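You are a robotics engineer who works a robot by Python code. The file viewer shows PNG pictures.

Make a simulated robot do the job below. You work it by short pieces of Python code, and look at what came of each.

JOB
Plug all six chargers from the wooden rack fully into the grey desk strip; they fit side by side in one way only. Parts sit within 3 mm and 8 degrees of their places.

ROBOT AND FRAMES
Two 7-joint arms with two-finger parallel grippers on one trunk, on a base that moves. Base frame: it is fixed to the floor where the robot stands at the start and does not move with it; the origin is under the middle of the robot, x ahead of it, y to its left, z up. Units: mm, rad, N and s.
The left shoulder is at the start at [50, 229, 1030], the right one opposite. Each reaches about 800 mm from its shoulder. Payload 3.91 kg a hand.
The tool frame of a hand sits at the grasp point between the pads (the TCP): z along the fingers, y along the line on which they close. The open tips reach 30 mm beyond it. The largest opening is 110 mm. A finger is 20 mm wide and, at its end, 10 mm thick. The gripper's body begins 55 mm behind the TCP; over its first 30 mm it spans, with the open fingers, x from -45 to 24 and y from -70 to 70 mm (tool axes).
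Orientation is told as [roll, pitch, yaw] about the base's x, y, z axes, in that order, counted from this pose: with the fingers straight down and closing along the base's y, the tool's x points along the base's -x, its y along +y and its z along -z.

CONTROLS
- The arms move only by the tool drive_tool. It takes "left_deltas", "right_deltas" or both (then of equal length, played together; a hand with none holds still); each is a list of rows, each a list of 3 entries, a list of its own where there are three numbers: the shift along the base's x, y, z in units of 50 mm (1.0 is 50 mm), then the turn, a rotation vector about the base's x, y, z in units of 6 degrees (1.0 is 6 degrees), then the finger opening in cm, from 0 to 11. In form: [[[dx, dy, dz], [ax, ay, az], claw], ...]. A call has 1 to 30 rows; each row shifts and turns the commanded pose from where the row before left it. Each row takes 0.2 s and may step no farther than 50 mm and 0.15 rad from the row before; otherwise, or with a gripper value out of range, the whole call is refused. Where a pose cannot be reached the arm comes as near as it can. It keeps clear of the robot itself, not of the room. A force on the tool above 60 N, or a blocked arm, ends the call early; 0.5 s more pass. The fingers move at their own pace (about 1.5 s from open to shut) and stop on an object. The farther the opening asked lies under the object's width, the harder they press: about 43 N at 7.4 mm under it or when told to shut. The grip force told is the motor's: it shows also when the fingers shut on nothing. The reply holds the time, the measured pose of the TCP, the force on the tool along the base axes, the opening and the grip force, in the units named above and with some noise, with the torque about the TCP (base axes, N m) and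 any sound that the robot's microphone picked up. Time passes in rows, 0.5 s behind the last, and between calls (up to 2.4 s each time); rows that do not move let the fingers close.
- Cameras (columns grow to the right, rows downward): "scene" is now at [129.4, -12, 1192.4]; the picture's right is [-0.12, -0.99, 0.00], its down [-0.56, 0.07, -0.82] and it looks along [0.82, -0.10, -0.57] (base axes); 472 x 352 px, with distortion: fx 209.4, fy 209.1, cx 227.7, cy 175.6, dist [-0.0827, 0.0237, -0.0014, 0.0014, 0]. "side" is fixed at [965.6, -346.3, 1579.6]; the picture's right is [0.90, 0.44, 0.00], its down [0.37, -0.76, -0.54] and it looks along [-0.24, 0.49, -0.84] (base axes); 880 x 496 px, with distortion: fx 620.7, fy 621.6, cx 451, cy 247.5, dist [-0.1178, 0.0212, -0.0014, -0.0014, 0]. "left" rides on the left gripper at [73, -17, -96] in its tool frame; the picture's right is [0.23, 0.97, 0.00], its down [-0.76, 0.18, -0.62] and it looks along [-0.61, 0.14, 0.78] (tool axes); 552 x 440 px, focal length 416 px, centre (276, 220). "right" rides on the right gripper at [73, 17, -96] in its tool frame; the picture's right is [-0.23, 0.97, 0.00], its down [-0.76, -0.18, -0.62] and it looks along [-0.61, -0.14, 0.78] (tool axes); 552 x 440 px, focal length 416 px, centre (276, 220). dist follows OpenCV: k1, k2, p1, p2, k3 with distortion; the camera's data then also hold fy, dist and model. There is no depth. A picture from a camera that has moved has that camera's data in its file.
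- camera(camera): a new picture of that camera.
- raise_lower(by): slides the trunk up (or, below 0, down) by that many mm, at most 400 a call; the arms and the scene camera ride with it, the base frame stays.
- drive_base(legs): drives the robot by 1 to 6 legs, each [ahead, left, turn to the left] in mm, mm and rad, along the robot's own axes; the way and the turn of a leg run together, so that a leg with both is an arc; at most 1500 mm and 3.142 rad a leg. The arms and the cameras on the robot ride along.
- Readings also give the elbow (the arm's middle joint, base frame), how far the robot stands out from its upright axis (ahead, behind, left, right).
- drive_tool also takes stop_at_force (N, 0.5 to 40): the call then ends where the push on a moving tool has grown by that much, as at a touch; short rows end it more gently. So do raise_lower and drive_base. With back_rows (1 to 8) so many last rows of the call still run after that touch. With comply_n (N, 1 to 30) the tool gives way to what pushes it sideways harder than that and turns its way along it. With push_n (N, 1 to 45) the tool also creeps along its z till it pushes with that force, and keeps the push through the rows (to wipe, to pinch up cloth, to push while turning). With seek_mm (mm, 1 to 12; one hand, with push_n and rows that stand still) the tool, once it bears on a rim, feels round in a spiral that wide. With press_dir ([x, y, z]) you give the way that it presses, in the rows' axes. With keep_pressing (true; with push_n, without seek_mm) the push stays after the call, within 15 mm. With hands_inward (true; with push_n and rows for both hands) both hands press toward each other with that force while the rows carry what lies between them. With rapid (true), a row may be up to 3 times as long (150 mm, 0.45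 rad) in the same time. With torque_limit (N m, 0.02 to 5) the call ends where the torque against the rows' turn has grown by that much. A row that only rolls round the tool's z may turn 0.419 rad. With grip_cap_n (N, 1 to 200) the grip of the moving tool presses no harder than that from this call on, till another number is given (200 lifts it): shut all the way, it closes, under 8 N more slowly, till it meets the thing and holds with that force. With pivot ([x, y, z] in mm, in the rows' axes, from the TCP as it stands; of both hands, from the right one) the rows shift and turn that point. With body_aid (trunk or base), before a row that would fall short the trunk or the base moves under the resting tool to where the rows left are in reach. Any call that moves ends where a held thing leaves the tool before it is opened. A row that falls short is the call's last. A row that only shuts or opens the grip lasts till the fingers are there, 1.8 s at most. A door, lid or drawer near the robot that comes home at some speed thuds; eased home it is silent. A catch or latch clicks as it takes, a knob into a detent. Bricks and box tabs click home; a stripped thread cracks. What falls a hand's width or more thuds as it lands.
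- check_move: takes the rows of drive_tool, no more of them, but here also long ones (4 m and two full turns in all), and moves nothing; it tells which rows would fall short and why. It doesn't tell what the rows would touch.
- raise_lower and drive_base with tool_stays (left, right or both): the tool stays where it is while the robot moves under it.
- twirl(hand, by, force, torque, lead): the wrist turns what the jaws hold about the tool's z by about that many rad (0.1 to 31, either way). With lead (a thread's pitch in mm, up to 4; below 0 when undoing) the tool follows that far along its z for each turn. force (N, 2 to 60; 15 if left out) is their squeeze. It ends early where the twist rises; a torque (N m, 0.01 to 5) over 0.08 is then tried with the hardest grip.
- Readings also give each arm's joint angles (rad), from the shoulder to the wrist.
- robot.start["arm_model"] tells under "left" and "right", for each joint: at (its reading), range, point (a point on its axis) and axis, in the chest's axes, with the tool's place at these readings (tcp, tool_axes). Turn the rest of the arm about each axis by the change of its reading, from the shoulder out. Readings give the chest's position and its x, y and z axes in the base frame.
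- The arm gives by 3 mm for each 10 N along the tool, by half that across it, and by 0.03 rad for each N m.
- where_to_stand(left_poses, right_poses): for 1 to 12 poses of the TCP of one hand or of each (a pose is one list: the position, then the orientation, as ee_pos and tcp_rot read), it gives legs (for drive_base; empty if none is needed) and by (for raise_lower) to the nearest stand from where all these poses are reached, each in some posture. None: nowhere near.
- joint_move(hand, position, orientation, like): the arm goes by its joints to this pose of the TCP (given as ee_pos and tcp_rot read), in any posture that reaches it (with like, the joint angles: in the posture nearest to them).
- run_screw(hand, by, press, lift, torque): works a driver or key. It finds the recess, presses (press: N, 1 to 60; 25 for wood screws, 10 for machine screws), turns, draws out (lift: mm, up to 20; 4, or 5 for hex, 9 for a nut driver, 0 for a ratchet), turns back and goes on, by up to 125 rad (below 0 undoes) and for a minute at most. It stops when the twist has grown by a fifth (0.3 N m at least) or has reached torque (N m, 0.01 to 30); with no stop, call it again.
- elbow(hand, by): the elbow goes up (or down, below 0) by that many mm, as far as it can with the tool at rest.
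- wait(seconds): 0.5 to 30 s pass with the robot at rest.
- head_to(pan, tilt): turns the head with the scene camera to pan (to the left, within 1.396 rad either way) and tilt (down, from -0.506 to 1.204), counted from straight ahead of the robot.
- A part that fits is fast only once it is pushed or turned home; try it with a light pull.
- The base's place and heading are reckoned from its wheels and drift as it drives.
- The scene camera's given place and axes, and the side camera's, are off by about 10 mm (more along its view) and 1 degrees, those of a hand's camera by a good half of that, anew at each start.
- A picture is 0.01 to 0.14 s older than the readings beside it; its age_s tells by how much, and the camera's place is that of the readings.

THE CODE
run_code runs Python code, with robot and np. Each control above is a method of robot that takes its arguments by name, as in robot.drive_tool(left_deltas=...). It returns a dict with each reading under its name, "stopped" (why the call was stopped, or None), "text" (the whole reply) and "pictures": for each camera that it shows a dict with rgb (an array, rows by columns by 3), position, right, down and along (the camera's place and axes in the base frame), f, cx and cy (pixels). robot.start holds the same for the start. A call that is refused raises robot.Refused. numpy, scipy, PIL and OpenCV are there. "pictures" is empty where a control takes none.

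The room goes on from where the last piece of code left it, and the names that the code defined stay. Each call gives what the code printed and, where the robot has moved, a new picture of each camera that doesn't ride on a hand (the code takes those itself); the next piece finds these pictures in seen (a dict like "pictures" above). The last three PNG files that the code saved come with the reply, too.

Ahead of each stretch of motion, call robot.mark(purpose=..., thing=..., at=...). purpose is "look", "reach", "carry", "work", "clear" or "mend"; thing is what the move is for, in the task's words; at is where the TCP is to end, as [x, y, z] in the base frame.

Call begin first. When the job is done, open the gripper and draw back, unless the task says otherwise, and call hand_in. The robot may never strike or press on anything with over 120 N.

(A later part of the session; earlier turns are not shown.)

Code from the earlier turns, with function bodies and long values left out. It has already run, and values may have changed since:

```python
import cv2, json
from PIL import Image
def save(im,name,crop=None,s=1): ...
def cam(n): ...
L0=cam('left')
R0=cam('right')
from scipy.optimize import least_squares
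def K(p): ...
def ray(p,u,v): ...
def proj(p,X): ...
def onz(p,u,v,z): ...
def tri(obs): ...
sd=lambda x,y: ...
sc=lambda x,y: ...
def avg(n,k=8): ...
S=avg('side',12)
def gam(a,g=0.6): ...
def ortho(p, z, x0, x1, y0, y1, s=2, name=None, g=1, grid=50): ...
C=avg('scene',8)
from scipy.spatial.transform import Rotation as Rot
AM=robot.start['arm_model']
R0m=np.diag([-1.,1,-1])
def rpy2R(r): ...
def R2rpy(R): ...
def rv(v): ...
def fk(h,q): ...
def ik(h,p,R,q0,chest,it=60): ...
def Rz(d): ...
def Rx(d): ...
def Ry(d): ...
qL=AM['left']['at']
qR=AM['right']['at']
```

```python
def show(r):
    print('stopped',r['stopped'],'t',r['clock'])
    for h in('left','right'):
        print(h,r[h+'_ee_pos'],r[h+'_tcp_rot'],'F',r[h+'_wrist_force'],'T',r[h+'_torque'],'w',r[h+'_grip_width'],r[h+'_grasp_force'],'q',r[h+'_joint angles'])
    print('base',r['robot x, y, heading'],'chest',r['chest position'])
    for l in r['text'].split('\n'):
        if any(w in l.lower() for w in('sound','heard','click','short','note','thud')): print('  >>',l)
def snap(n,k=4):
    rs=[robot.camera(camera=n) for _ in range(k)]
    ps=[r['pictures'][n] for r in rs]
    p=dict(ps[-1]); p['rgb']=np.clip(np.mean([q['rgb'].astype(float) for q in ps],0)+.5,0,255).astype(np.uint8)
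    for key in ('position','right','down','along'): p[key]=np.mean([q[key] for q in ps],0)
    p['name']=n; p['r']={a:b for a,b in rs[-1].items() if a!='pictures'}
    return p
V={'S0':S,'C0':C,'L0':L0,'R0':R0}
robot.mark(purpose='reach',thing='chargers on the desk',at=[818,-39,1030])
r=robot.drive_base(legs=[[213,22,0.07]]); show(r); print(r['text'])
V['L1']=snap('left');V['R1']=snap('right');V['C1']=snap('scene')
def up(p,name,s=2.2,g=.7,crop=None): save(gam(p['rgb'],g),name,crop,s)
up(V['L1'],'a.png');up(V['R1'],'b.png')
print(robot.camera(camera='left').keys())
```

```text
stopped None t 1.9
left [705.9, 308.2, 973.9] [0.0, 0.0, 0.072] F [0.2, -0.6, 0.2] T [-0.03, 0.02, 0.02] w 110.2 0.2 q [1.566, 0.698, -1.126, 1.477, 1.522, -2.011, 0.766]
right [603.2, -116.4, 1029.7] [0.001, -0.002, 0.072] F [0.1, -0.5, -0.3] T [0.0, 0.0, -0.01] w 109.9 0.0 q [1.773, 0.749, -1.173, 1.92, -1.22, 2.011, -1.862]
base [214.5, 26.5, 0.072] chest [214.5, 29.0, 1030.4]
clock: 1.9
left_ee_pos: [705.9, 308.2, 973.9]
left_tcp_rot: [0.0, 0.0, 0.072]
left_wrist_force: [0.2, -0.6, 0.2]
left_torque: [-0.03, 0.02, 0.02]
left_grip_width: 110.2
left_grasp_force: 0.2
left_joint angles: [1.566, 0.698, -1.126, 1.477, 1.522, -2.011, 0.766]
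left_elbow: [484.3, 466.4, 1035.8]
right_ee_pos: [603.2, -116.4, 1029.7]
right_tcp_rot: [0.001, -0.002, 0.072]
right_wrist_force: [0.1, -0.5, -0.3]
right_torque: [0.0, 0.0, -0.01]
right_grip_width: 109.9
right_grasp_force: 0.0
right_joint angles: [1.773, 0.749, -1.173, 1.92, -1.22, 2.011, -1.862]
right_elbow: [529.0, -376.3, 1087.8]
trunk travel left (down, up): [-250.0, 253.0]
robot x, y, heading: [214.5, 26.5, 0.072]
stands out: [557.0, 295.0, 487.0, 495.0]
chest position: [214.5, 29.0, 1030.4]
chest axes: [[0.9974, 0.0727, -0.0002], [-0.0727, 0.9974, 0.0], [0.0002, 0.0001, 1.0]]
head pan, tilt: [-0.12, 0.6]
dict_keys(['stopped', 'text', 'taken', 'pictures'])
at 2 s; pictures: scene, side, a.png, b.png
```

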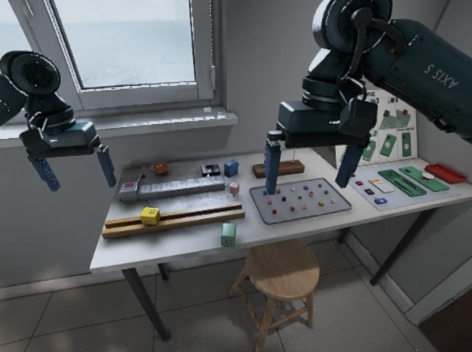

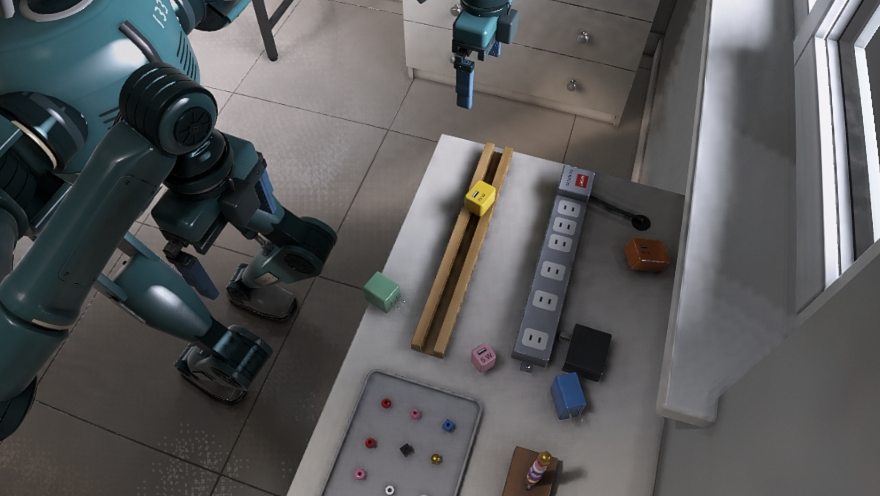

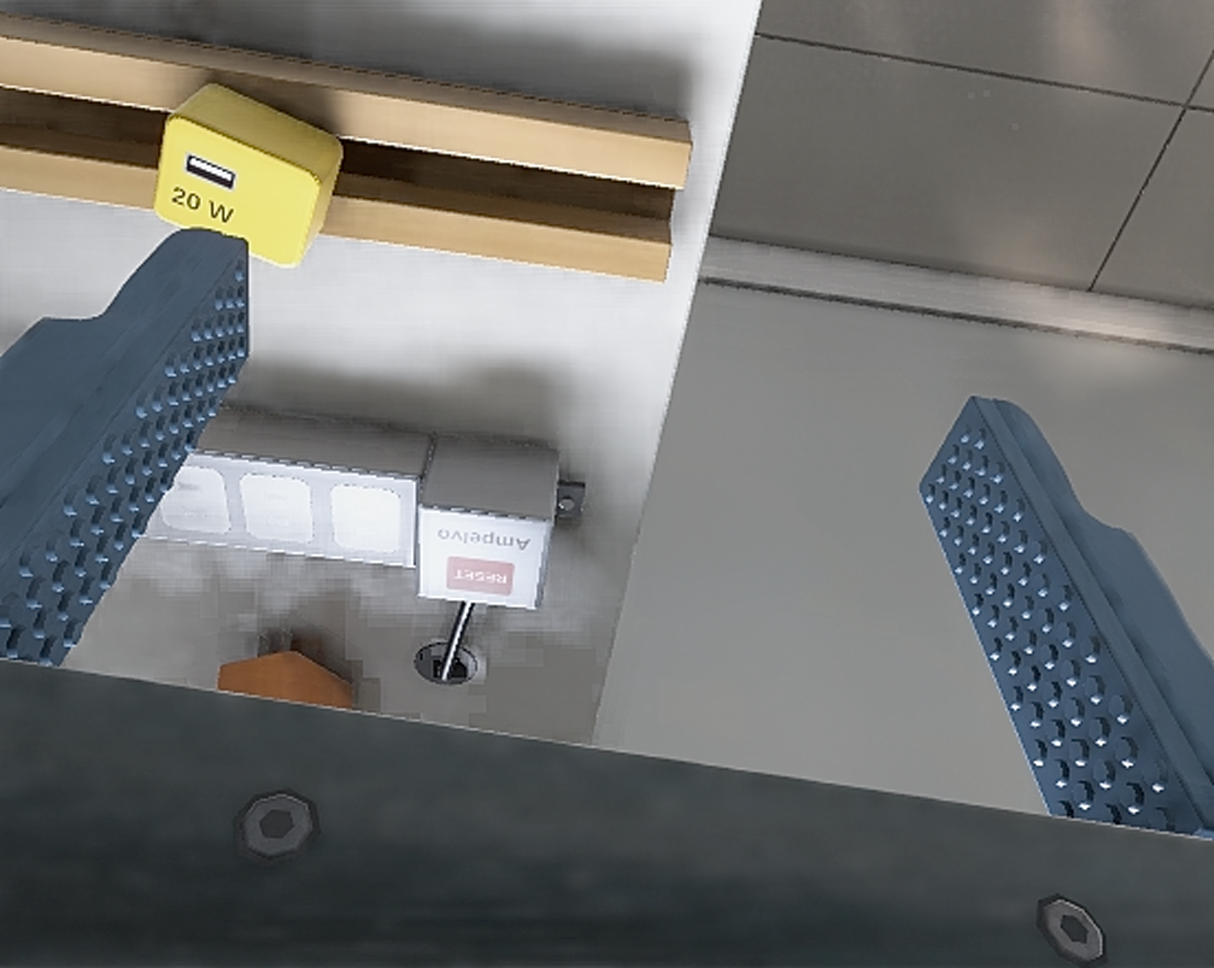

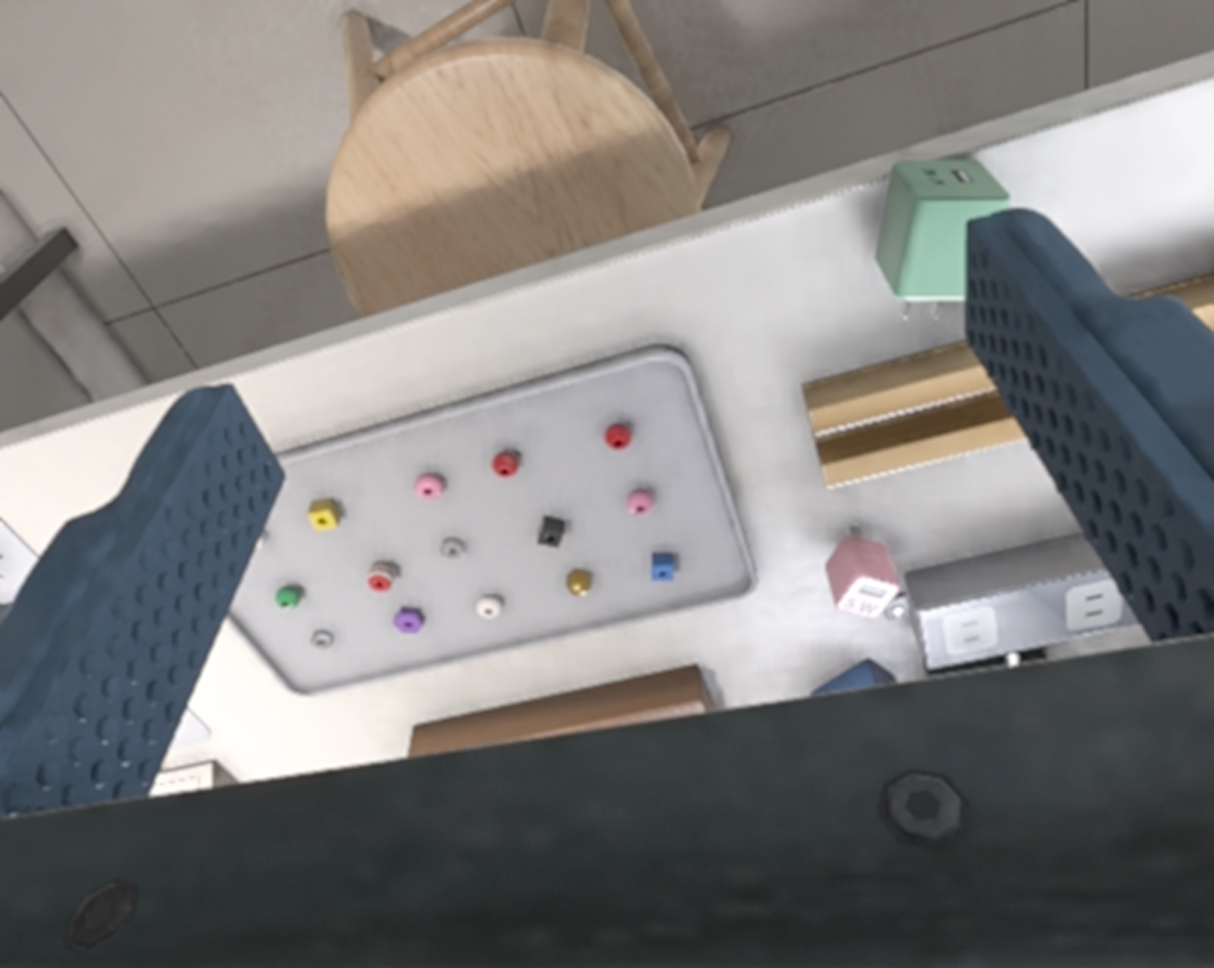

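```python
for z in (300,400,500):
    print(z,'rknee',onz(S,272,350,z).round(),onz(S,235,400,z).round(),'lknee',onz(S,337,240,z).round(),onz(S,300,215,z).round())
R1=V['R1'];L1=V['L1']
print('seat',[onz(R1,u/2.2,v/2.2,455).round() for u,v in [(330,200),(400,75),(520,40),(640,80),(700,180)]])
print('foot',onz(C,237,307,0),onz(V['C1'],258,358,0),onz(R0,315,33,0))
print('deskleg',onz(L0,289,37,0))
print('waist',[onz(S,u,v,900).round() for u,v in [(200,60),(190,100)]])
```

```text
300 rknee [365. -28. 300.] [ 358. -162.  300.] lknee [342. 289. 300.] [216. 312. 300.]
400 rknee [412. -53. 400.] [ 406. -177.  400.] lknee [391. 239. 400.] [275. 261. 400.]
500 rknee [459. -78. 500.] [ 453. -191.  500.] lknee [440. 189. 500.] [333. 209. 500.]
seat [array([ 757., -351.,  455.]), array([ 680., -273.,  455.]), array([ 671., -186.,  455.]), array([ 709., -110.,  455.]), array([785., -76., 455.])]
foot [ 614.60163315 -119.66612437    0.        ] [ 608.19298924 -121.36354074    0.        ] [ 608.15577351 -125.78788602    0.        ]
deskleg [706.2282887  318.34083167   0.        ]
waist [array([235., 196., 900.]), array([282., 114., 900.])]
at 2 s; pictures: none, as the robot has not moved
```

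```python
r=robot.drive_base(legs=[[210,32,0.068]]); show(r)
V['L2']=snap('left');V['R2']=snap('right');V['C2']=snap('scene')
up(V['L2'],'a.png');up(V['R2'],'b.png');up(V['C2'],'c.png',3)
```

```text
stopped stopped in leg 1: the robot was blocked (base on something outside, right, 0.04 m up); the commanded pose is now the measured one t 9.7
left [866.9, 387.7, 974.8] [0.0, -0.001, 0.141] F [0.3, 0.2, -0.1] T [-0.02, 0.0, 0.01] w 110.2 0.0 q [1.566, 0.7, -1.126, 1.477, 1.522, -2.011, 0.766]
right [795.4, -43.4, 1029.9] [0.0, 0.0, 0.14] F [0.8, 0.6, -0.4] T [-0.02, -0.01, -0.02] w 109.9 0.0 q [1.773, 0.749, -1.173, 1.92, -1.22, 2.011, -1.862]
base [397.8, 80.7, 0.137] chest [397.1, 79.4, 1030.1]
at 10 s; pictures: scene, side, a.png, b.png, c.png
```

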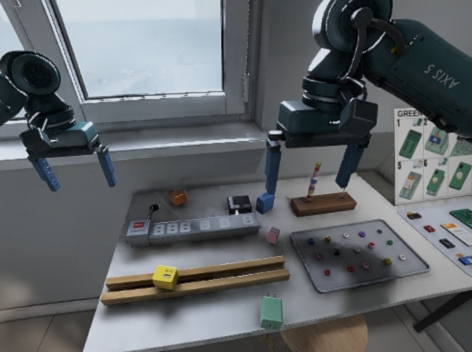

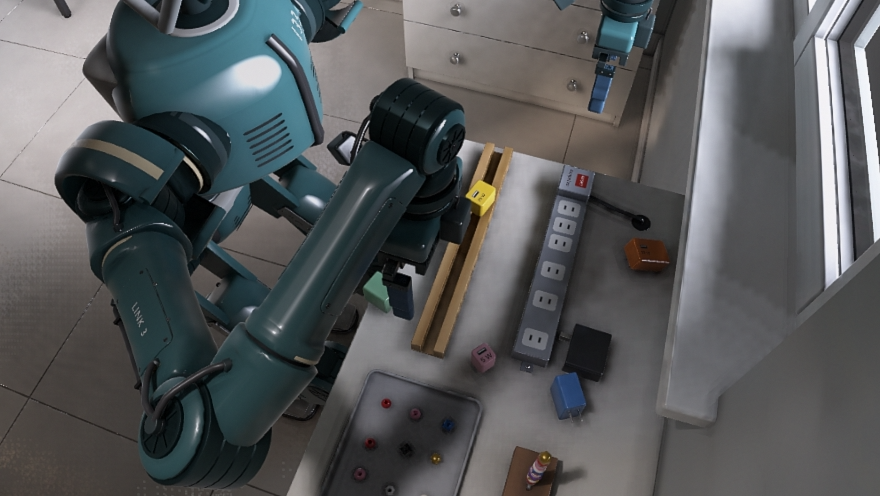

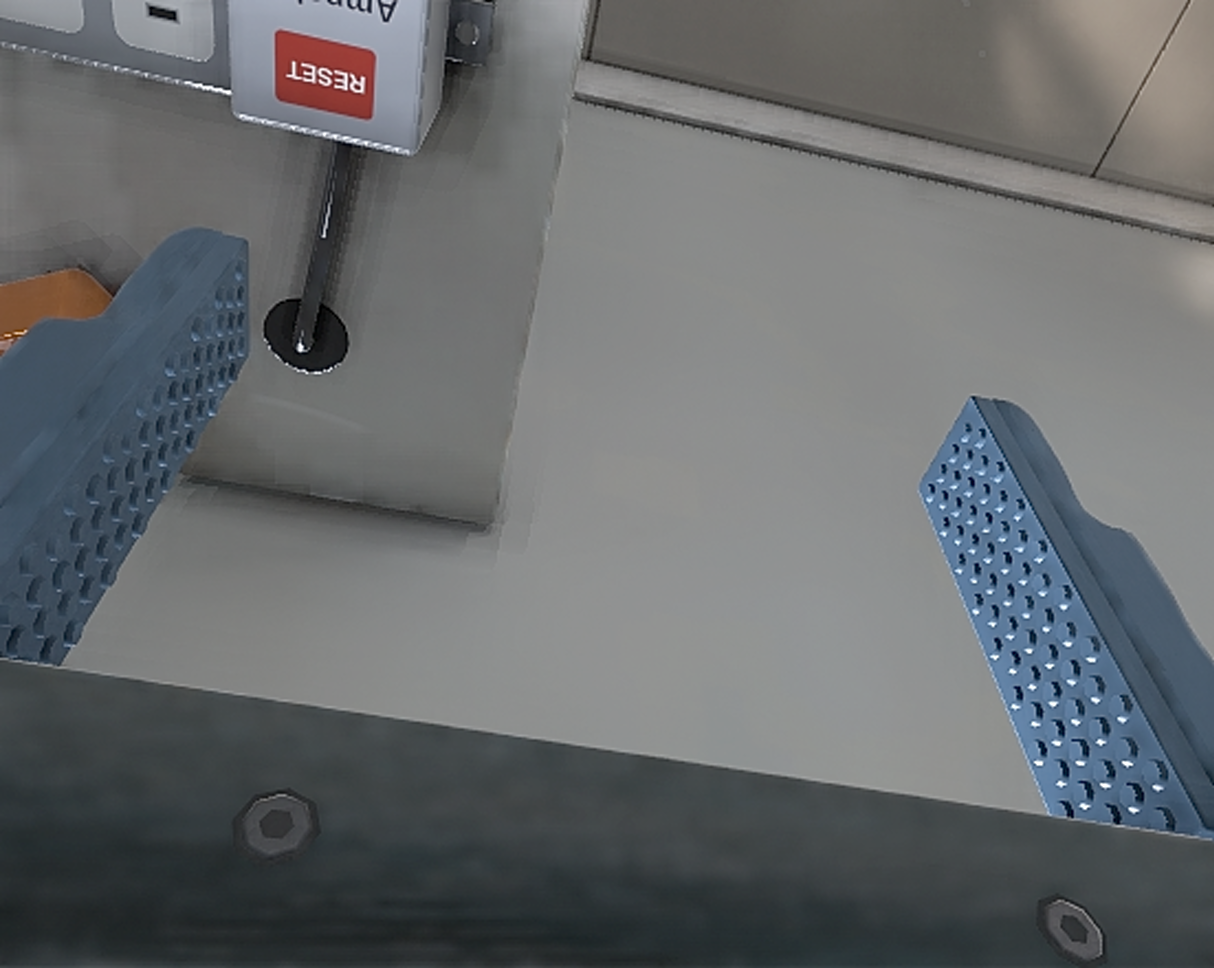

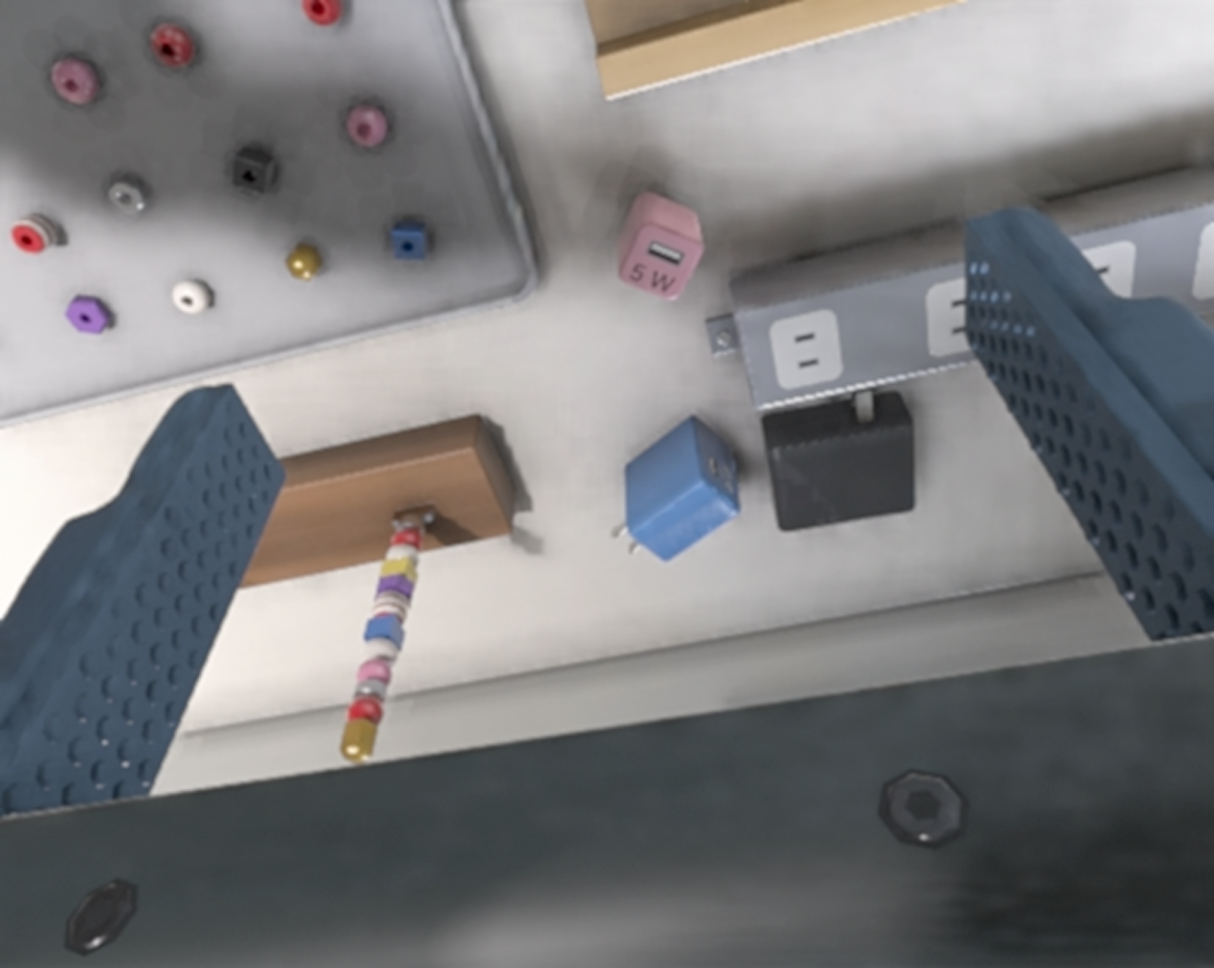

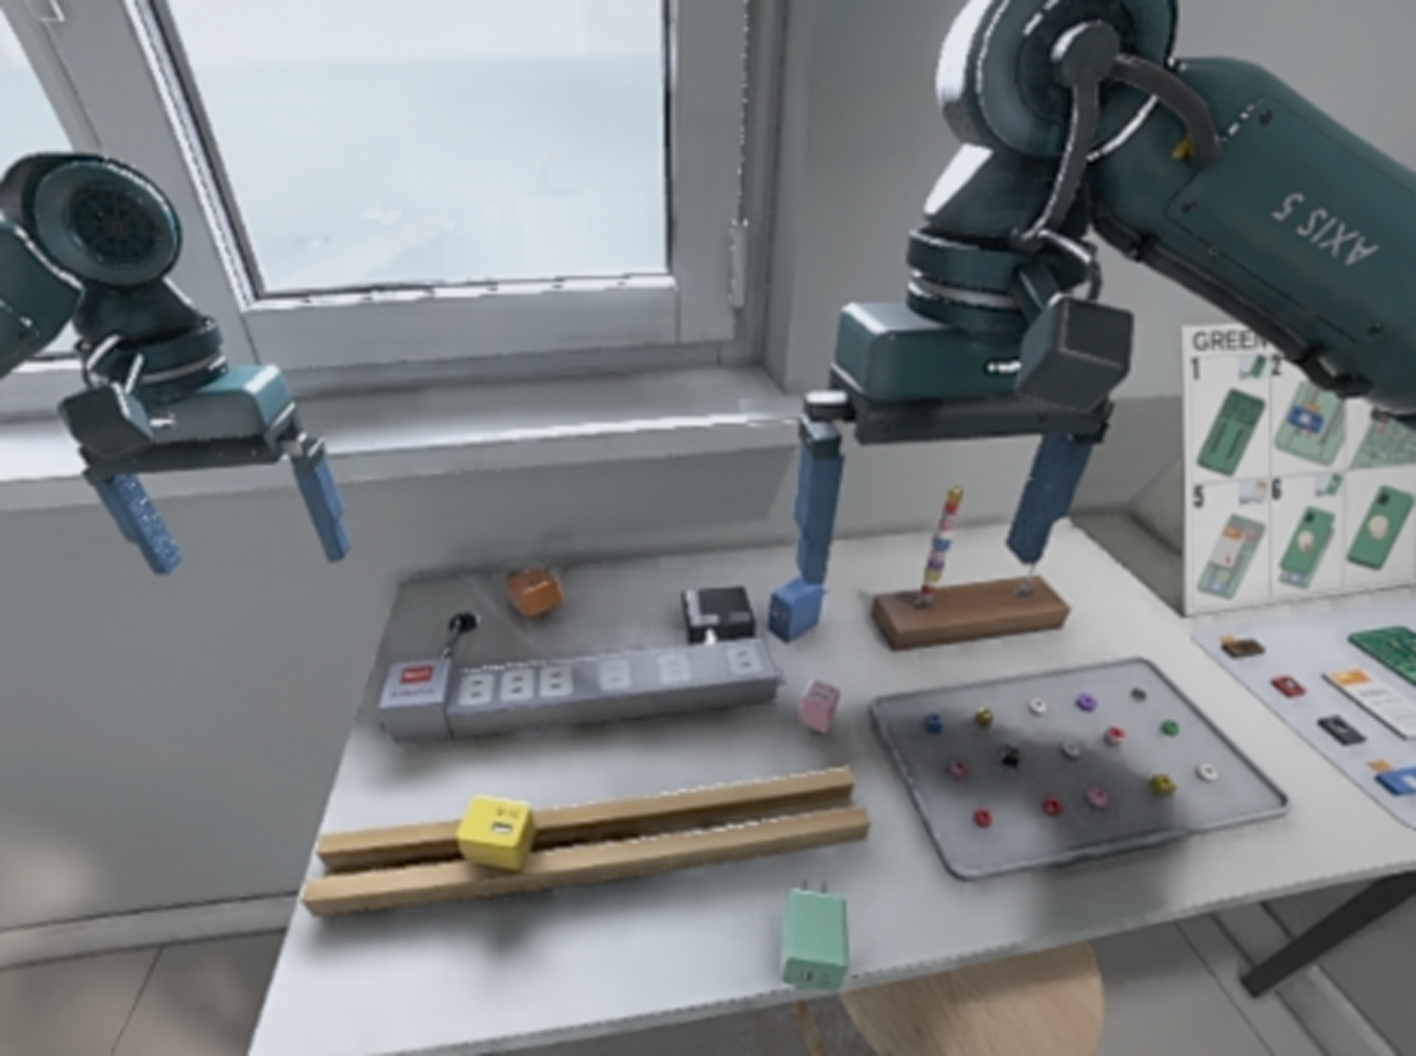

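```python
def tile(items,name,size=420,cols=3,g=.7):
    ims=[]
    for it in items:
        p,X,half=it[:3]
        if isinstance(p,str): lab=p;p=V[p]
        else: lab=''
        c=proj(p,X)[0]; d=(np.array(X)-p['position'])@p['along']; hp=half*p['f']/d
        s=size/(2*hp); M=np.array([[s,0,size/2-s*c[0]],[0,s,size/2-s*c[1]]])
        im=gam(cv2.warpAffine(p['rgb'],M,(size,size),flags=cv2.INTER_CUBIC),g)
        if len(it)>3:
            for poly,col in it[3]:
                q=(poly@M[:,:2].T+M[:,2]); 
                if len(q)==1: cv2.circle(im,tuple(int(x) for x in q[0].round()),2,col,-1)
                else: cv2.polylines(im,[(q*16).round().astype(np.int32)],False,col,1,cv2.LINE_AA,4)
        cv2.putText(im,lab,(4,14),0,.5,(255,0,0)); ims.append(im)
    while len(ims)%cols: ims.append(np.zeros_like(ims[0]))
    Image.fromarray(np.vstack([np.hstack(ims[i:i+cols]) for i in range(0,len(ims),cols)])).save(name)
tile([('S0',(685,0,780),45),('R1',(685,0,780),45),('R0',(685,0,780),45),('S0',(745,210,795),45),('L1',(745,210,795),45),('L0',(745,210,795),45),('S0',(860,-28,780),35),('R2',(860,-28,780),35),('R1',(860,-28,780),35)],'a.png')
tile([('S0',(985,-28,780),50),('R2',(985,-28,780),50),('C2',(985,-28,780),50),('S0',(980,45,775),55),('R2',(980,45,775),55),('C2',(980,45,775),55),('S0',(1015,232,780),45),('C2',(1015,232,780),45),('C0',(1015,232,780),45)],'b.png')
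```

```text
at 10 s; pictures: a.png, b.png
```

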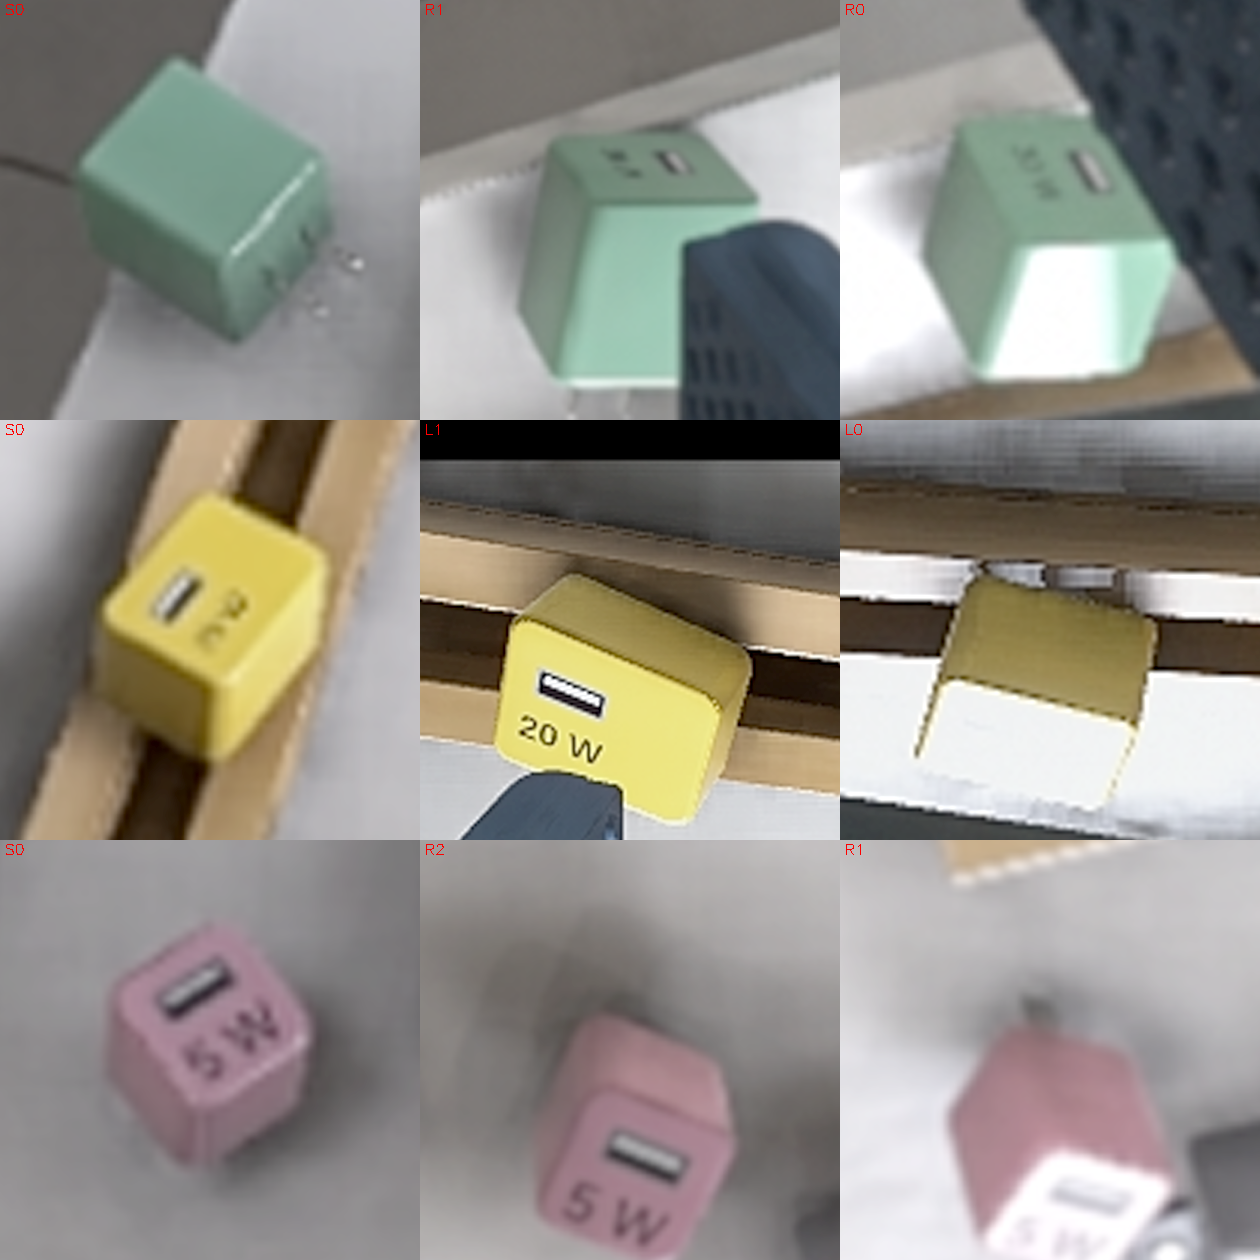

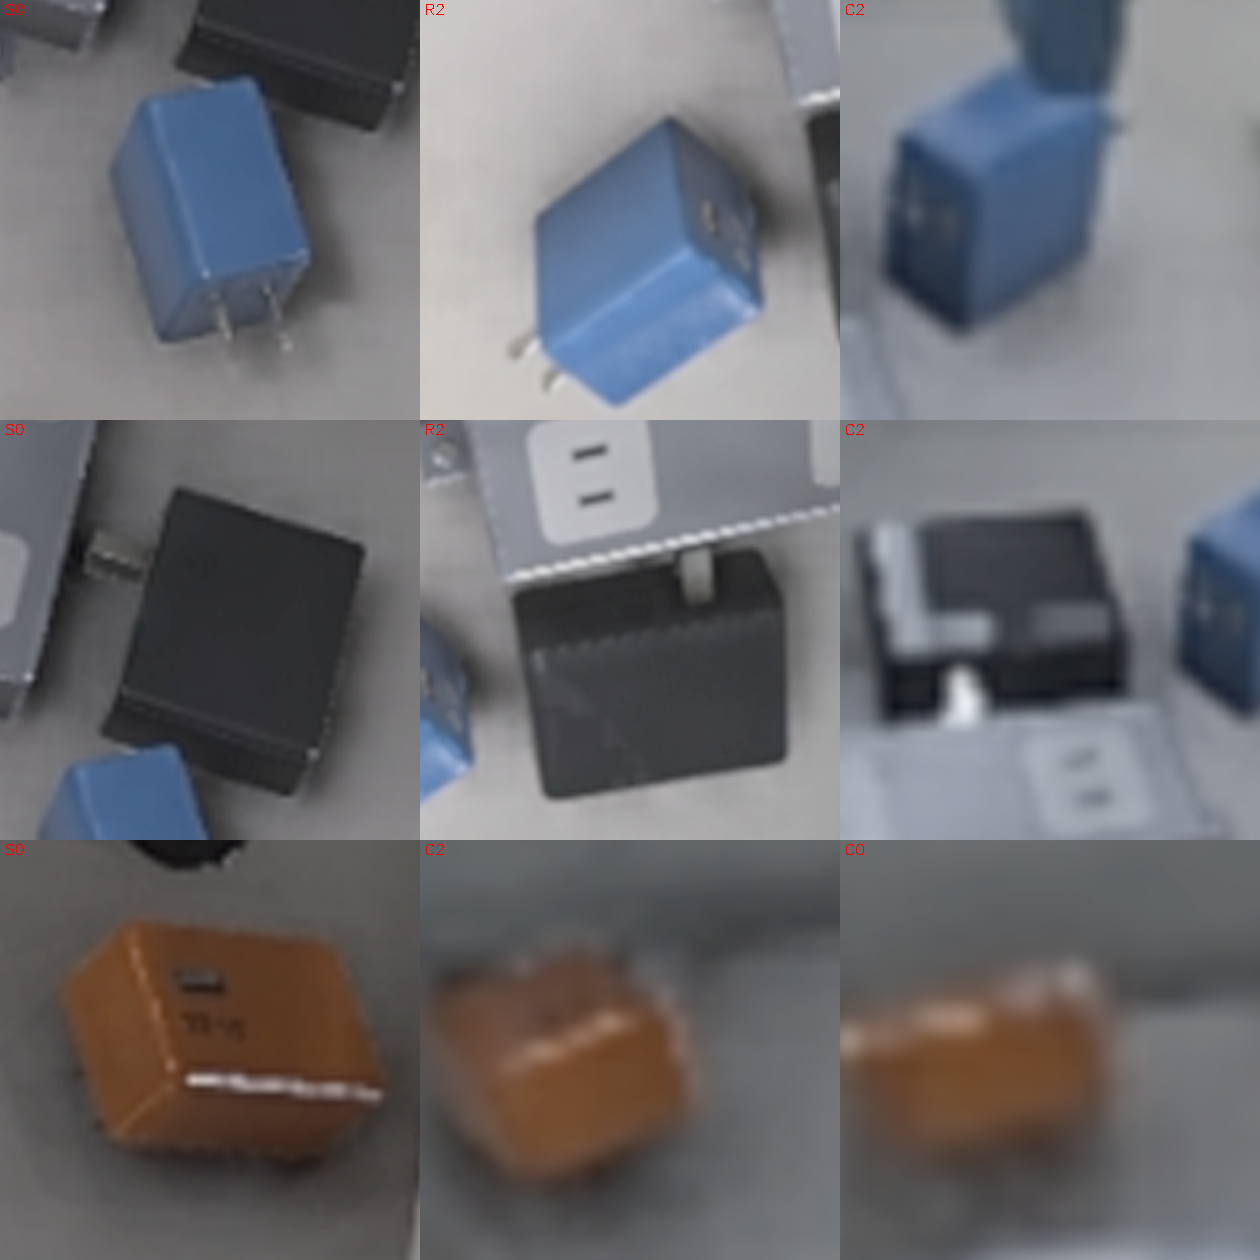

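```python
for k,p in V.items():
    p['name']={'S':'side','C':'scene','L':'left','R':'right'}[k[0]]; p['st']=int(k[1]) if k[0]!='S' else 2
    for key in('position','right','down','along'): p[key]=np.array(p[key],float)
PAR={};PRI={}
def addp(n,v,sig=None):
    PAR[n]=np.array(v,float)
    if sig is not None: PRI[n]=(np.array(v,float),np.array(sig,float)*np.ones(len(v)))
addp('m_side',[0]*6,[10]*3+[.017]*3);addp('m_scene',[0]*6,[10]*3+[.017]*3)
addp('m_left',[0]*6,[5]*3+[.01]*3);addp('m_right',[0]*6,[5]*3+[.01]*3)
addp('st0',[0]*3,[10,10,.01]);addp('st1',[0]*3,[8,8,.008])
def rvf(v):
    t=np.sqrt(v[0]**2+v[1]**2+v[2]**2)
    if t<1e-12: return np.eye(3)
    x,y,z=v[0]/t,v[1]/t,v[2]/t;Kk=np.array([[0,-z,y],[z,0,-x],[-y,x,0]])
    return np.eye(3)+np.sin(t)*Kk+(1-np.cos(t))*Kk@Kk
def gc(k,Q=None):
    Q=Q or PAR; p=V[k]
    if 'Rn' not in p:
        U,_,Wt=np.linalg.svd(np.stack([p['right'],p['down'],p['along']],1));p['Rn']=U@Wt
    m=Q['m_'+p['name']]; R=p['Rn']@rvf(m[3:]); t=p['position']+p['Rn']@m[:3]
    if 'j_'+k in Q:
        j=Q['j_'+k]; t=t+j[:3]; R=rvf(j[3:])@R
    if 'st%d'%p['st'] in Q and p['name']!='side':
        d=Q['st%d'%p['st']];Rd=rvf([0,0,d[2]]);c=np.array([400,80,0.]);t=Rd@(t-c)+c+[d[0],d[1],0];R=Rd@R
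    o=dict(p);o.update(position=t,right=R[:,0],down=R[:,1],along=R[:,2],Rm=R);return o
def pj(c,X):
    Y=(np.atleast_2d(X)-c['position'])@c['Rm'];x=Y[:,0]/Y[:,2];y=Y[:,1]/Y[:,2]
    if 'dist' in c:
        k1,k2,p1,p2,_=c['dist'];r2=x*x+y*y;g=1+k1*r2+k2*r2*r2
        x,y=x*g+2*p1*x*y+p2*(r2+2*x*x),y*g+p1*(r2+2*y*y)+2*p2*x*y
    return np.stack([c['f']*x+c['cx'],c.get('fy',c['f'])*y+c['cy']],1)
OBS=[]
def obs(k,s,d,sig=.7,off=(0,0)):
    for n,(x,y) in d.items(): OBS.append((k,n,np.array([off[0]+(x+.5)/s-.5,off[1]+(y+.5)/s-.5]),sig))
obs('R1',2.2,dict(red1=(618,436),pink1=(640,502),blue=(663,567),black=(551,531),gold=(579,582),red2=(505,463),pink2=(430,486),white=(489,606),purple=(408,620),silver=(453,546),rkFR=(828,487),S6=(970,630),S5=(1094,604)))
obs('R2',2.2,dict(pink1=(367,126),blue=(408,240),black=(255,171),gold=(303,262),red2=(172,46),pink2=(76,80),white=(191,297),purple=(88,314),silver=(127,194),rkFR=(607,97),S6=(806,350.5),screw=(724,340),pole=(357,742)))
obs('C2',3,dict(red1=(983,818),pink1=(957,768),blue=(933,722),black=(1010,756),gold=(983,716),red2=(1052,805),pink2=(1097,797),white=(1037,707),purple=(1086,701),silver=(1072,749),S1=(477,687),S2=(517,684),S3=(555,681),S4=(614,673),S5=(674,667),S6=(745,658),reset=(417,674),grom=(462,622),rkFR=(850,769),rkFL=(320,836),rkNL=(305,898),pole=(955,495),yusb=(502,828)),.6)
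obs('S0',3.5,dict(red1=(162,991),pink1=(264,1029),blue=(380,1068),S1=(801,310),S2=(786,370),S3=(770,430),S4=(745,527),S5=(718,632),S6=(683,766),reset=(845,213),grom=(1053,359),corner=(358,50),rkFR=(362,816),rkFL=(605,98),rkNL=(514,79),screw=(654,864),yusb=(473,259)),.5,(340,120))
obs('S0',1.6,dict(black=(650,719),gold=(698,734),red2=(592,709),pink2=(576,758),silver=(624,783),pole=(871,732)))
obs('L1',2.2,dict(S1=(366,518),S2=(277,508),reset=(480,577),grom=(446,663),rkFL=(666,281),rkNL=(690,143),yusb=(211,172)))
obs('L2',2.2,dict(reset=(325,75),grom=(306,336)))
obs('L0',2,dict(corner=(697,387),rkFL=(629,613),rkNL=(641,553)))
obs('C0',3,dict(corner=(286,638),red1=(714,513),blue=(696,479),gold=(728,475),black=(739,489),red2=(757,507),pole=(701,343)),.8)
for n in set(o[1] for o in OBS):
    addp('p_'+n,tri([(V[o[0]],*o[2]) for o in OBS if o[1]==n])[0])
EXTRA=[]
def solve(free,resf,loss='soft_l1',nfev=30):
    sizes=[len(PAR[n]) for n in free];x0=np.concatenate([PAR[n] for n in free]);idx=np.r_[0,np.cumsum(sizes)]
    def un(x):
        Q=dict(PAR)
        for i,n in enumerate(free): Q[n]=x[idx[i]:idx[i+1]]
        return Q
    def f(x):
        Q=un(x);r=resf(Q)
        r=np.sign(r)*np.sqrt(2*(np.sqrt(1+r*r)-1)+1e-30) if loss=='soft_l1' else np.sign(r)*np.sqrt(np.log1p(r*r)+1e-30)
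        return np.concatenate([r]+[(Q[n]-PRI[n][0])/PRI[n][1] for n in free if n in PRI])
    s=least_squares(f,x0,x_scale='jac',max_nfev=nfev,diff_step=None,method='trf')
    PAR.update({n:v.copy() for n,v in un(s.x).items()})
    try: sd=np.sqrt(np.diag(np.linalg.pinv(s.jac.T@s.jac)))
    except: sd=np.zeros(len(x0))
    return s,{n:sd[idx[i]:idx[i+1]] for i,n in enumerate(free)}
def ptres(Q):
    cs={k:gc(k,Q) for k in set(o[0] for o in OBS)}
    r=[(pj(cs[k],Q['p_'+n])[0]-uv)/s for k,n,uv,s in OBS]
    zs=np.array([Q['p_S%d'%i][2] for i in range(1,7)]);zr=np.array([Q['p_'+n][2] for n in('rkFR','rkFL','rkNL')])
    return np.concatenate(r+[(zs-zs.mean())/.2,(zr-zr.mean())/.3,[(Q['p_grom'][2]-Q['p_corner'][2])/1]])
s,sd=solve(list(PAR),ptres)
np.set_printoptions(suppress=True,precision=3,linewidth=160)
for n in sorted(PAR): print(n,PAR[n],sd[n].round(3))
print([(k,n,(pj(gc(k),PAR['p_'+n])[0]-uv).round(1)) for k,n,uv,s_ in OBS if np.abs(pj(gc(k),PAR['p_'+n])[0]-uv).max()>1])
print([np.linalg.norm(PAR['p_S%d'%(i+1)]-PAR['p_S%d'%i]) for i in range(1,6)])
```

```text
m_left [-1.349 -2.325 -0.221 -0.005  0.001 -0.004] [4.069 3.627 3.728 0.006 0.007 0.006]
m_right [ 0.716 -2.407  2.313 -0.009  0.001  0.009] [3.636 3.565 3.302 0.005 0.006 0.005]
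m_scene [  3.647 -12.967  -3.616  -0.002   0.008   0.01 ] [4.201 3.993 3.928 0.004 0.006 0.005]
m_side [ 5.732 -7.876 -1.608 -0.01   0.006 -0.014] [5.491 5.196 7.174 0.005 0.005 0.005]
p_S1 [888.034 262.616 790.934] [3.735 4.008 5.046]
p_S2 [893.547 228.359 790.944] [3.722 3.905 5.046]
p_S3 [898.67  195.985 790.93 ] [3.72  3.833 5.048]
p_S4 [907.032 145.363 790.942] [3.727 3.724 5.048]
p_S5 [915.427  93.374 790.938] [3.738 3.676 5.047]
p_S6 [925.444  31.185 790.944] [3.797 3.697 5.047]
p_black [ 835.729 -179.881  771.6  ] [3.851 4.599 5.274]
p_blue [ 869.354 -126.783  772.584] [3.816 4.294 5.251]
p_corner [625.674 335.79  760.505] [3.902 4.47  5.448]
p_gold [ 875.231 -172.973  770.693] [3.942 4.587 5.307]
p_grom [1001.7    313.795  760.784] [4.362 4.451 5.438]
p_pink1 [ 823.553 -132.476  771.937] [3.707 4.284 5.23 ]
p_pink2 [ 797.649 -233.771  770.219] [3.919 4.963 5.28 ]
p_pole [ 994.866 -151.44   921.252] [4.383 4.427 4.232]
p_purple [ 889.926 -272.678  769.727] [4.465 5.529 5.756]
p_red1 [ 781.441 -137.212  772.057] [3.679 4.304 5.219]
p_red2 [ 789.608 -193.93   771.41 ] [3.809 4.666 5.249]
p_reset [888.796 311.454 807.557] [3.765 4.137 4.944]
p_rkFL [756.852 343.029 783.695] [3.607 4.336 5.139]
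p_rkFR [818.765 -42.063 783.623] [3.536 3.805 5.129]
p_rkNL [711.767 334.39  783.658] [3.616 4.274 5.138]
p_screw [930.554  -1.341 767.27 ] [3.893 3.881 5.539]
p_silver [ 840.666 -233.791  769.176] [3.993 4.988 5.327]
p_white [ 886.239 -225.524  769.753] [4.311 5.098 5.708]
p_yusb [750.535 204.252 814.726] [3.426 3.678 4.795]
st0 [-4.152 -0.726  0.006] [4.325 3.33  0.005]
st1 [-2.181 -1.101  0.005] [1.916 1.675 0.002]
[]
[np.float64(34.697387944381454), np.float64(32.777023251017056), np.float64(51.30785500965791), np.float64(52.66240237734003), np.float64(62.9907240461628)]
at 10 s; pictures: none, as the robot has not moved
```

```python
from scipy.spatial import ConvexHull
from scipy.ndimage import map_coordinates, gaussian_filter
# charger frame: origin middle of prong face, x length, y width, z toward USB face
addp('rc',[4.0,1.2],[1,.5])
_ph=np.linspace(0,np.pi/2,5)
_B=[]
for qd,(sx,sy) in enumerate([(1,1),(-1,1),(-1,-1),(1,-1)]):
    for a in _ph+qd*np.pi/2:
        for zt,k in((0,1),(0,0),(1,0),(1,1)): _B.append((sx,sy,np.cos(a),np.sin(a),zt,k))
_B=np.array(_B)
def bodyv(d,rc):
    r,c=rc;sx,sy,ca,sa,zt,k=_B.T
    return np.stack([sx*(d[0]/2-r)+(r-c*k)*ca,sy*(d[1]/2-r)+(r-c*k)*sa,zt*d[2]+(1-2*zt)*c*(1-k)],1)
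BASE={}   # pose name -> (R0, view-independent parent or None)
def pose(pn,Q=None,k=None):
    Q=Q or PAR;v=Q[pn];R=rvf(v[3:6])@BASE[pn]['R'];t=v[:3]
    if BASE[pn].get('hand') and k is not None:
        tp,tR=toolpose(k,BASE[pn]['hand'],Q);return tp+tR@t,tR@R
    return t,R
def toolpose(k,h,Q=None):
    Q=Q or PAR;p=V[k]
    if p['name']==h:
        Rn=gc(k,Q)['Rn'];tR=Rn@CT[h][1].T;tp=p['position']-tR@CT[h][0]
        if 'j_'+k in Q:
            j=Q['j_'+k];tp=p['position']+j[:3]+rvf(j[3:])@(tp-p['position']);tR=rvf(j[3:])@tR
        return tp,tR
    return p['tool'][h]
CT={}
for h,sg in(('left',-1),('right',1)):
    al=-np.array([73,17.*sg,-96])+0; al=None
    ts=[];Rs=[]
    st=robot.start;p=st['pictures'][h];tR=rpy2R(st[h+'_tcp_rot'])
    print(h,tR.T@(p['position']-np.array(st[h+'_ee_pos'])),(tR.T@np.stack([p['right'],p['down'],p['along']],1)).T)
def setpose(pn,t,R,hand=None,sig=None): BASE[pn]=dict(R=np.array(R),hand=hand);addp(pn,list(t)+[0,0,0],sig)
def frame(x,z):
    z=np.array(z,float);z/=np.linalg.norm(z);x=np.array(x,float);x=x-z*(x@z);x/=np.linalg.norm(x);return np.stack([x,np.cross(z,x),z],1)
def dirv(d): return np.array([np.cos(np.radians(d)),np.sin(np.radians(d)),0])
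cS=gc('S0');cR2=gc('R2');cL1=gc('L1');cC2=gc('C2');cR1=gc('R1')
def t_(k,X,half,x,y,size=420):
    p=V[k];c=proj(p,X)[0]; d=(np.array(X)-p['position'])@p['along']; s=size/(2*half*p['f']/d)
    return (gc(k),c[0]+(x%size-size/2)/s,c[1]+(y%size-size/2)/s)
G=(685,0,780);Bl=(985,-28,780);K_=(980,45,775);O=(1015,232,780);Pk=(860,-28,780)
print('green',tri([t_('S0',G,45,78,165),t_('R1',G,45,595,205)]),tri([t_('S0',G,45,225,255),t_('R1',G,45,560,380)]))
print('blue',tri([t_('S0',Bl,50,145,98),t_('R2',Bl,50,690,245)]),tri([t_('S0',Bl,50,205,275),t_('R2',Bl,50,540,345)]))
print('black',tri([t_('S0',K_,55,178,488),t_('R2',K_,55,785,608)]),tri([t_('S0',K_,55,312,753),t_('R2',K_,55,545,800)]))
print('pink usb',tri([t_('S0',Pk,35,197,988),t_('R2',Pk,35,648,1155)]))
print('orange',tri([t_('S0',O,45,175,1075),t_('C2',O,45,505,1068)]),tri([t_('S0',O,45,385,1095),t_('C2',O,45,650,1010)]))
```

```text
left [ 71.189 -15.471 -95.871] [[ 0.228  0.974  0.001]
 [-0.761  0.179 -0.623]
 [-0.607  0.141  0.782]]
right [ 71.5    16.696 -96.283] [[-0.228  0.974  0.001]
 [-0.762 -0.178 -0.622]
 [-0.606 -0.142  0.783]]
green (array([674.384, -11.151, 801.851]), [array([-0.4,  0.6]), array([1.3, 0.2])]) (array([712.537, -16.167, 802.167]), [array([-0.6,  0.8]), array([1.7, 0.3])])
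blue (array([972.358, -15.111, 813.106]), [array([-0.,  0.]), array([0., 0.])]) (array([1000.625,  -49.322,  811.226]), [array([-0.6,  0.5]), array([0.9, 0.5])])
black (array([969.463,  80.62 , 788.755]), [array([ 0.1, -0.2]), array([-0.3, -0.1])]) (array([1026.922,   23.38 ,  790.902]), [array([-0.4,  0.5]), array([0.8, 0.4])])
pink usb (array([868.564, -24.728, 806.734]), [array([-0.2,  0.1]), array([0.3, 0.2])])
orange (array([1023.088,  245.696,  776.62 ]), [array([ 3.9, -5.5]), array([2.7, 1.9])]) (array([1060.671,  236.502,  778.29 ]), [array([-4.2,  5.1]), array([-2.4, -1.9])])
at 10 s; pictures: none, as the robot has not moved
```

```python
def camR(sg):
    al=np.array([-0.6062,-0.1412*sg,0.7827]);ri=np.array([-0.2270*sg,0.9739,0]);al/=np.linalg.norm(al);ri=ri-al*(ri@al);ri/=np.linalg.norm(ri)
    return np.stack([ri,np.cross(al,ri),al],1)
CT={'left':(np.array([73,-17.,-96]),camR(-1)),'right':(np.array([73,17.,-96]),camR(1))}
DZ=760.5
addp('d_green',[42,30,42],[8]*3);addp('d_blue',[50,28,46],[8]*3);addp('d_black',[65,29,48],[8]*3);addp('d_pink',[26,26,30],[8]*3);addp('d_yellow',[43,32,30],[8]*3);addp('d_orange',[52,36,32],[8]*3)
setpose('green0',(715,-1,DZ+21),frame((0,0,1),dirv(173)))
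setpose('blue0',(1011,-41,DZ+25),frame((0,0,1),dirv(130)))
setpose('black0',(973,50,DZ+14.5),frame(dirv(97),dirv(7)))
setpose('pink0',(873,-27,DZ+16),frame(dirv(62),(0,0,1)))
setpose('yellow0',(755,213,783.7),frame(dirv(-97),(0,0,1)))
print(tri([t_('S0',O,45,175,1075),t_('C2',O,45,650,1010)]),tri([t_('S0',O,45,135,920),t_('C2',O,45,505,1068)]),tri([t_('S0',O,45,110,1140),t_('C2',O,45,700,1100)]))
Ro=Rz(22)@Ry(22)
setpose('orange0',(1015,222,DZ+11),Ro)
def hull(k,pn,obj,Q=None,c=None):
    Q=Q or PAR;t,R=pose(pn,Q,k);X=bodyv(Q['d_'+obj],Q['rc'])@R.T+t;uv=pj(c or gc(k,Q),X);hv=ConvexHull(uv).vertices;return uv,hv
PL=16.
def prongs(e):
    out=[]
    for sy in(-6.35,6.35): out.append(np.array([[e-3.2,sy,0],[e-3.2,sy,-PL],[e+3.2,sy,-PL],[e+3.2,sy,0]]))
    return out
for o in('green','blue','black','pink','yellow','orange'): addp('e_'+o,[0.],[20])
def ovl(k,pn,obj):
    c=gc(k);uv,hv=hull(k,pn,obj);t,R=pose(pn,None,k);e=PAR['e_'+obj][0];d=PAR['d_'+obj]
    L=[(uv[np.r_[hv,hv[0]]],(255,0,0))]+[(pj(c,q@R.T+t),(0,255,255)) for q in prongs(e)]
    L.append((pj(c,np.array([[e,-d[1]/2,d[2]],[e,d[1]/2,d[2]]])@R.T+t),(0,255,0)))
    L.append((pj(c,bodyv(d,PAR['rc'])[3::4][list(range(20))+[0]]@R.T+t),(255,0,255)))
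    return L
def view(items,name,half=48,size=420,cols=3,g=.7):
    its=[]
    for k,pn in items:
        obj=pn.rstrip('0123456789HLR');t,R=pose(pn,None,k);c=gc(k)
        its.append((c,t+R[:,2]*PAR['d_'+obj][2]*.4,half,ovl(k,pn,obj)))
    tile(its,name,size,cols,g)
USE=[('S0','green0'),('R1','green0'),('R0','green0'),('C2','green0'),('S0','yellow0'),('L1','yellow0'),('C2','yellow0'),('S0','pink0'),('R2','pink0'),('S0','blue0'),('R2','blue0'),('C2','blue0'),('S0','black0'),('R2','black0'),('S0','orange0'),('C2','orange0')]
view(USE,'a.png',size=320,cols=4)
```

```text
(array([1019.283,  216.749,  802.89 ]), [array([ 0.7, -0.9]), array([0.5, 0.3])]) (array([998.851, 245.21 , 805.864]), [array([-0.3,  0.5]), array([-0.2, -0.2])]) (array([1012.524,  207.479,  783.879]), [array([ 0.5, -0.6]), array([0.3, 0.2])])
at 10 s; pictures: a.png
```

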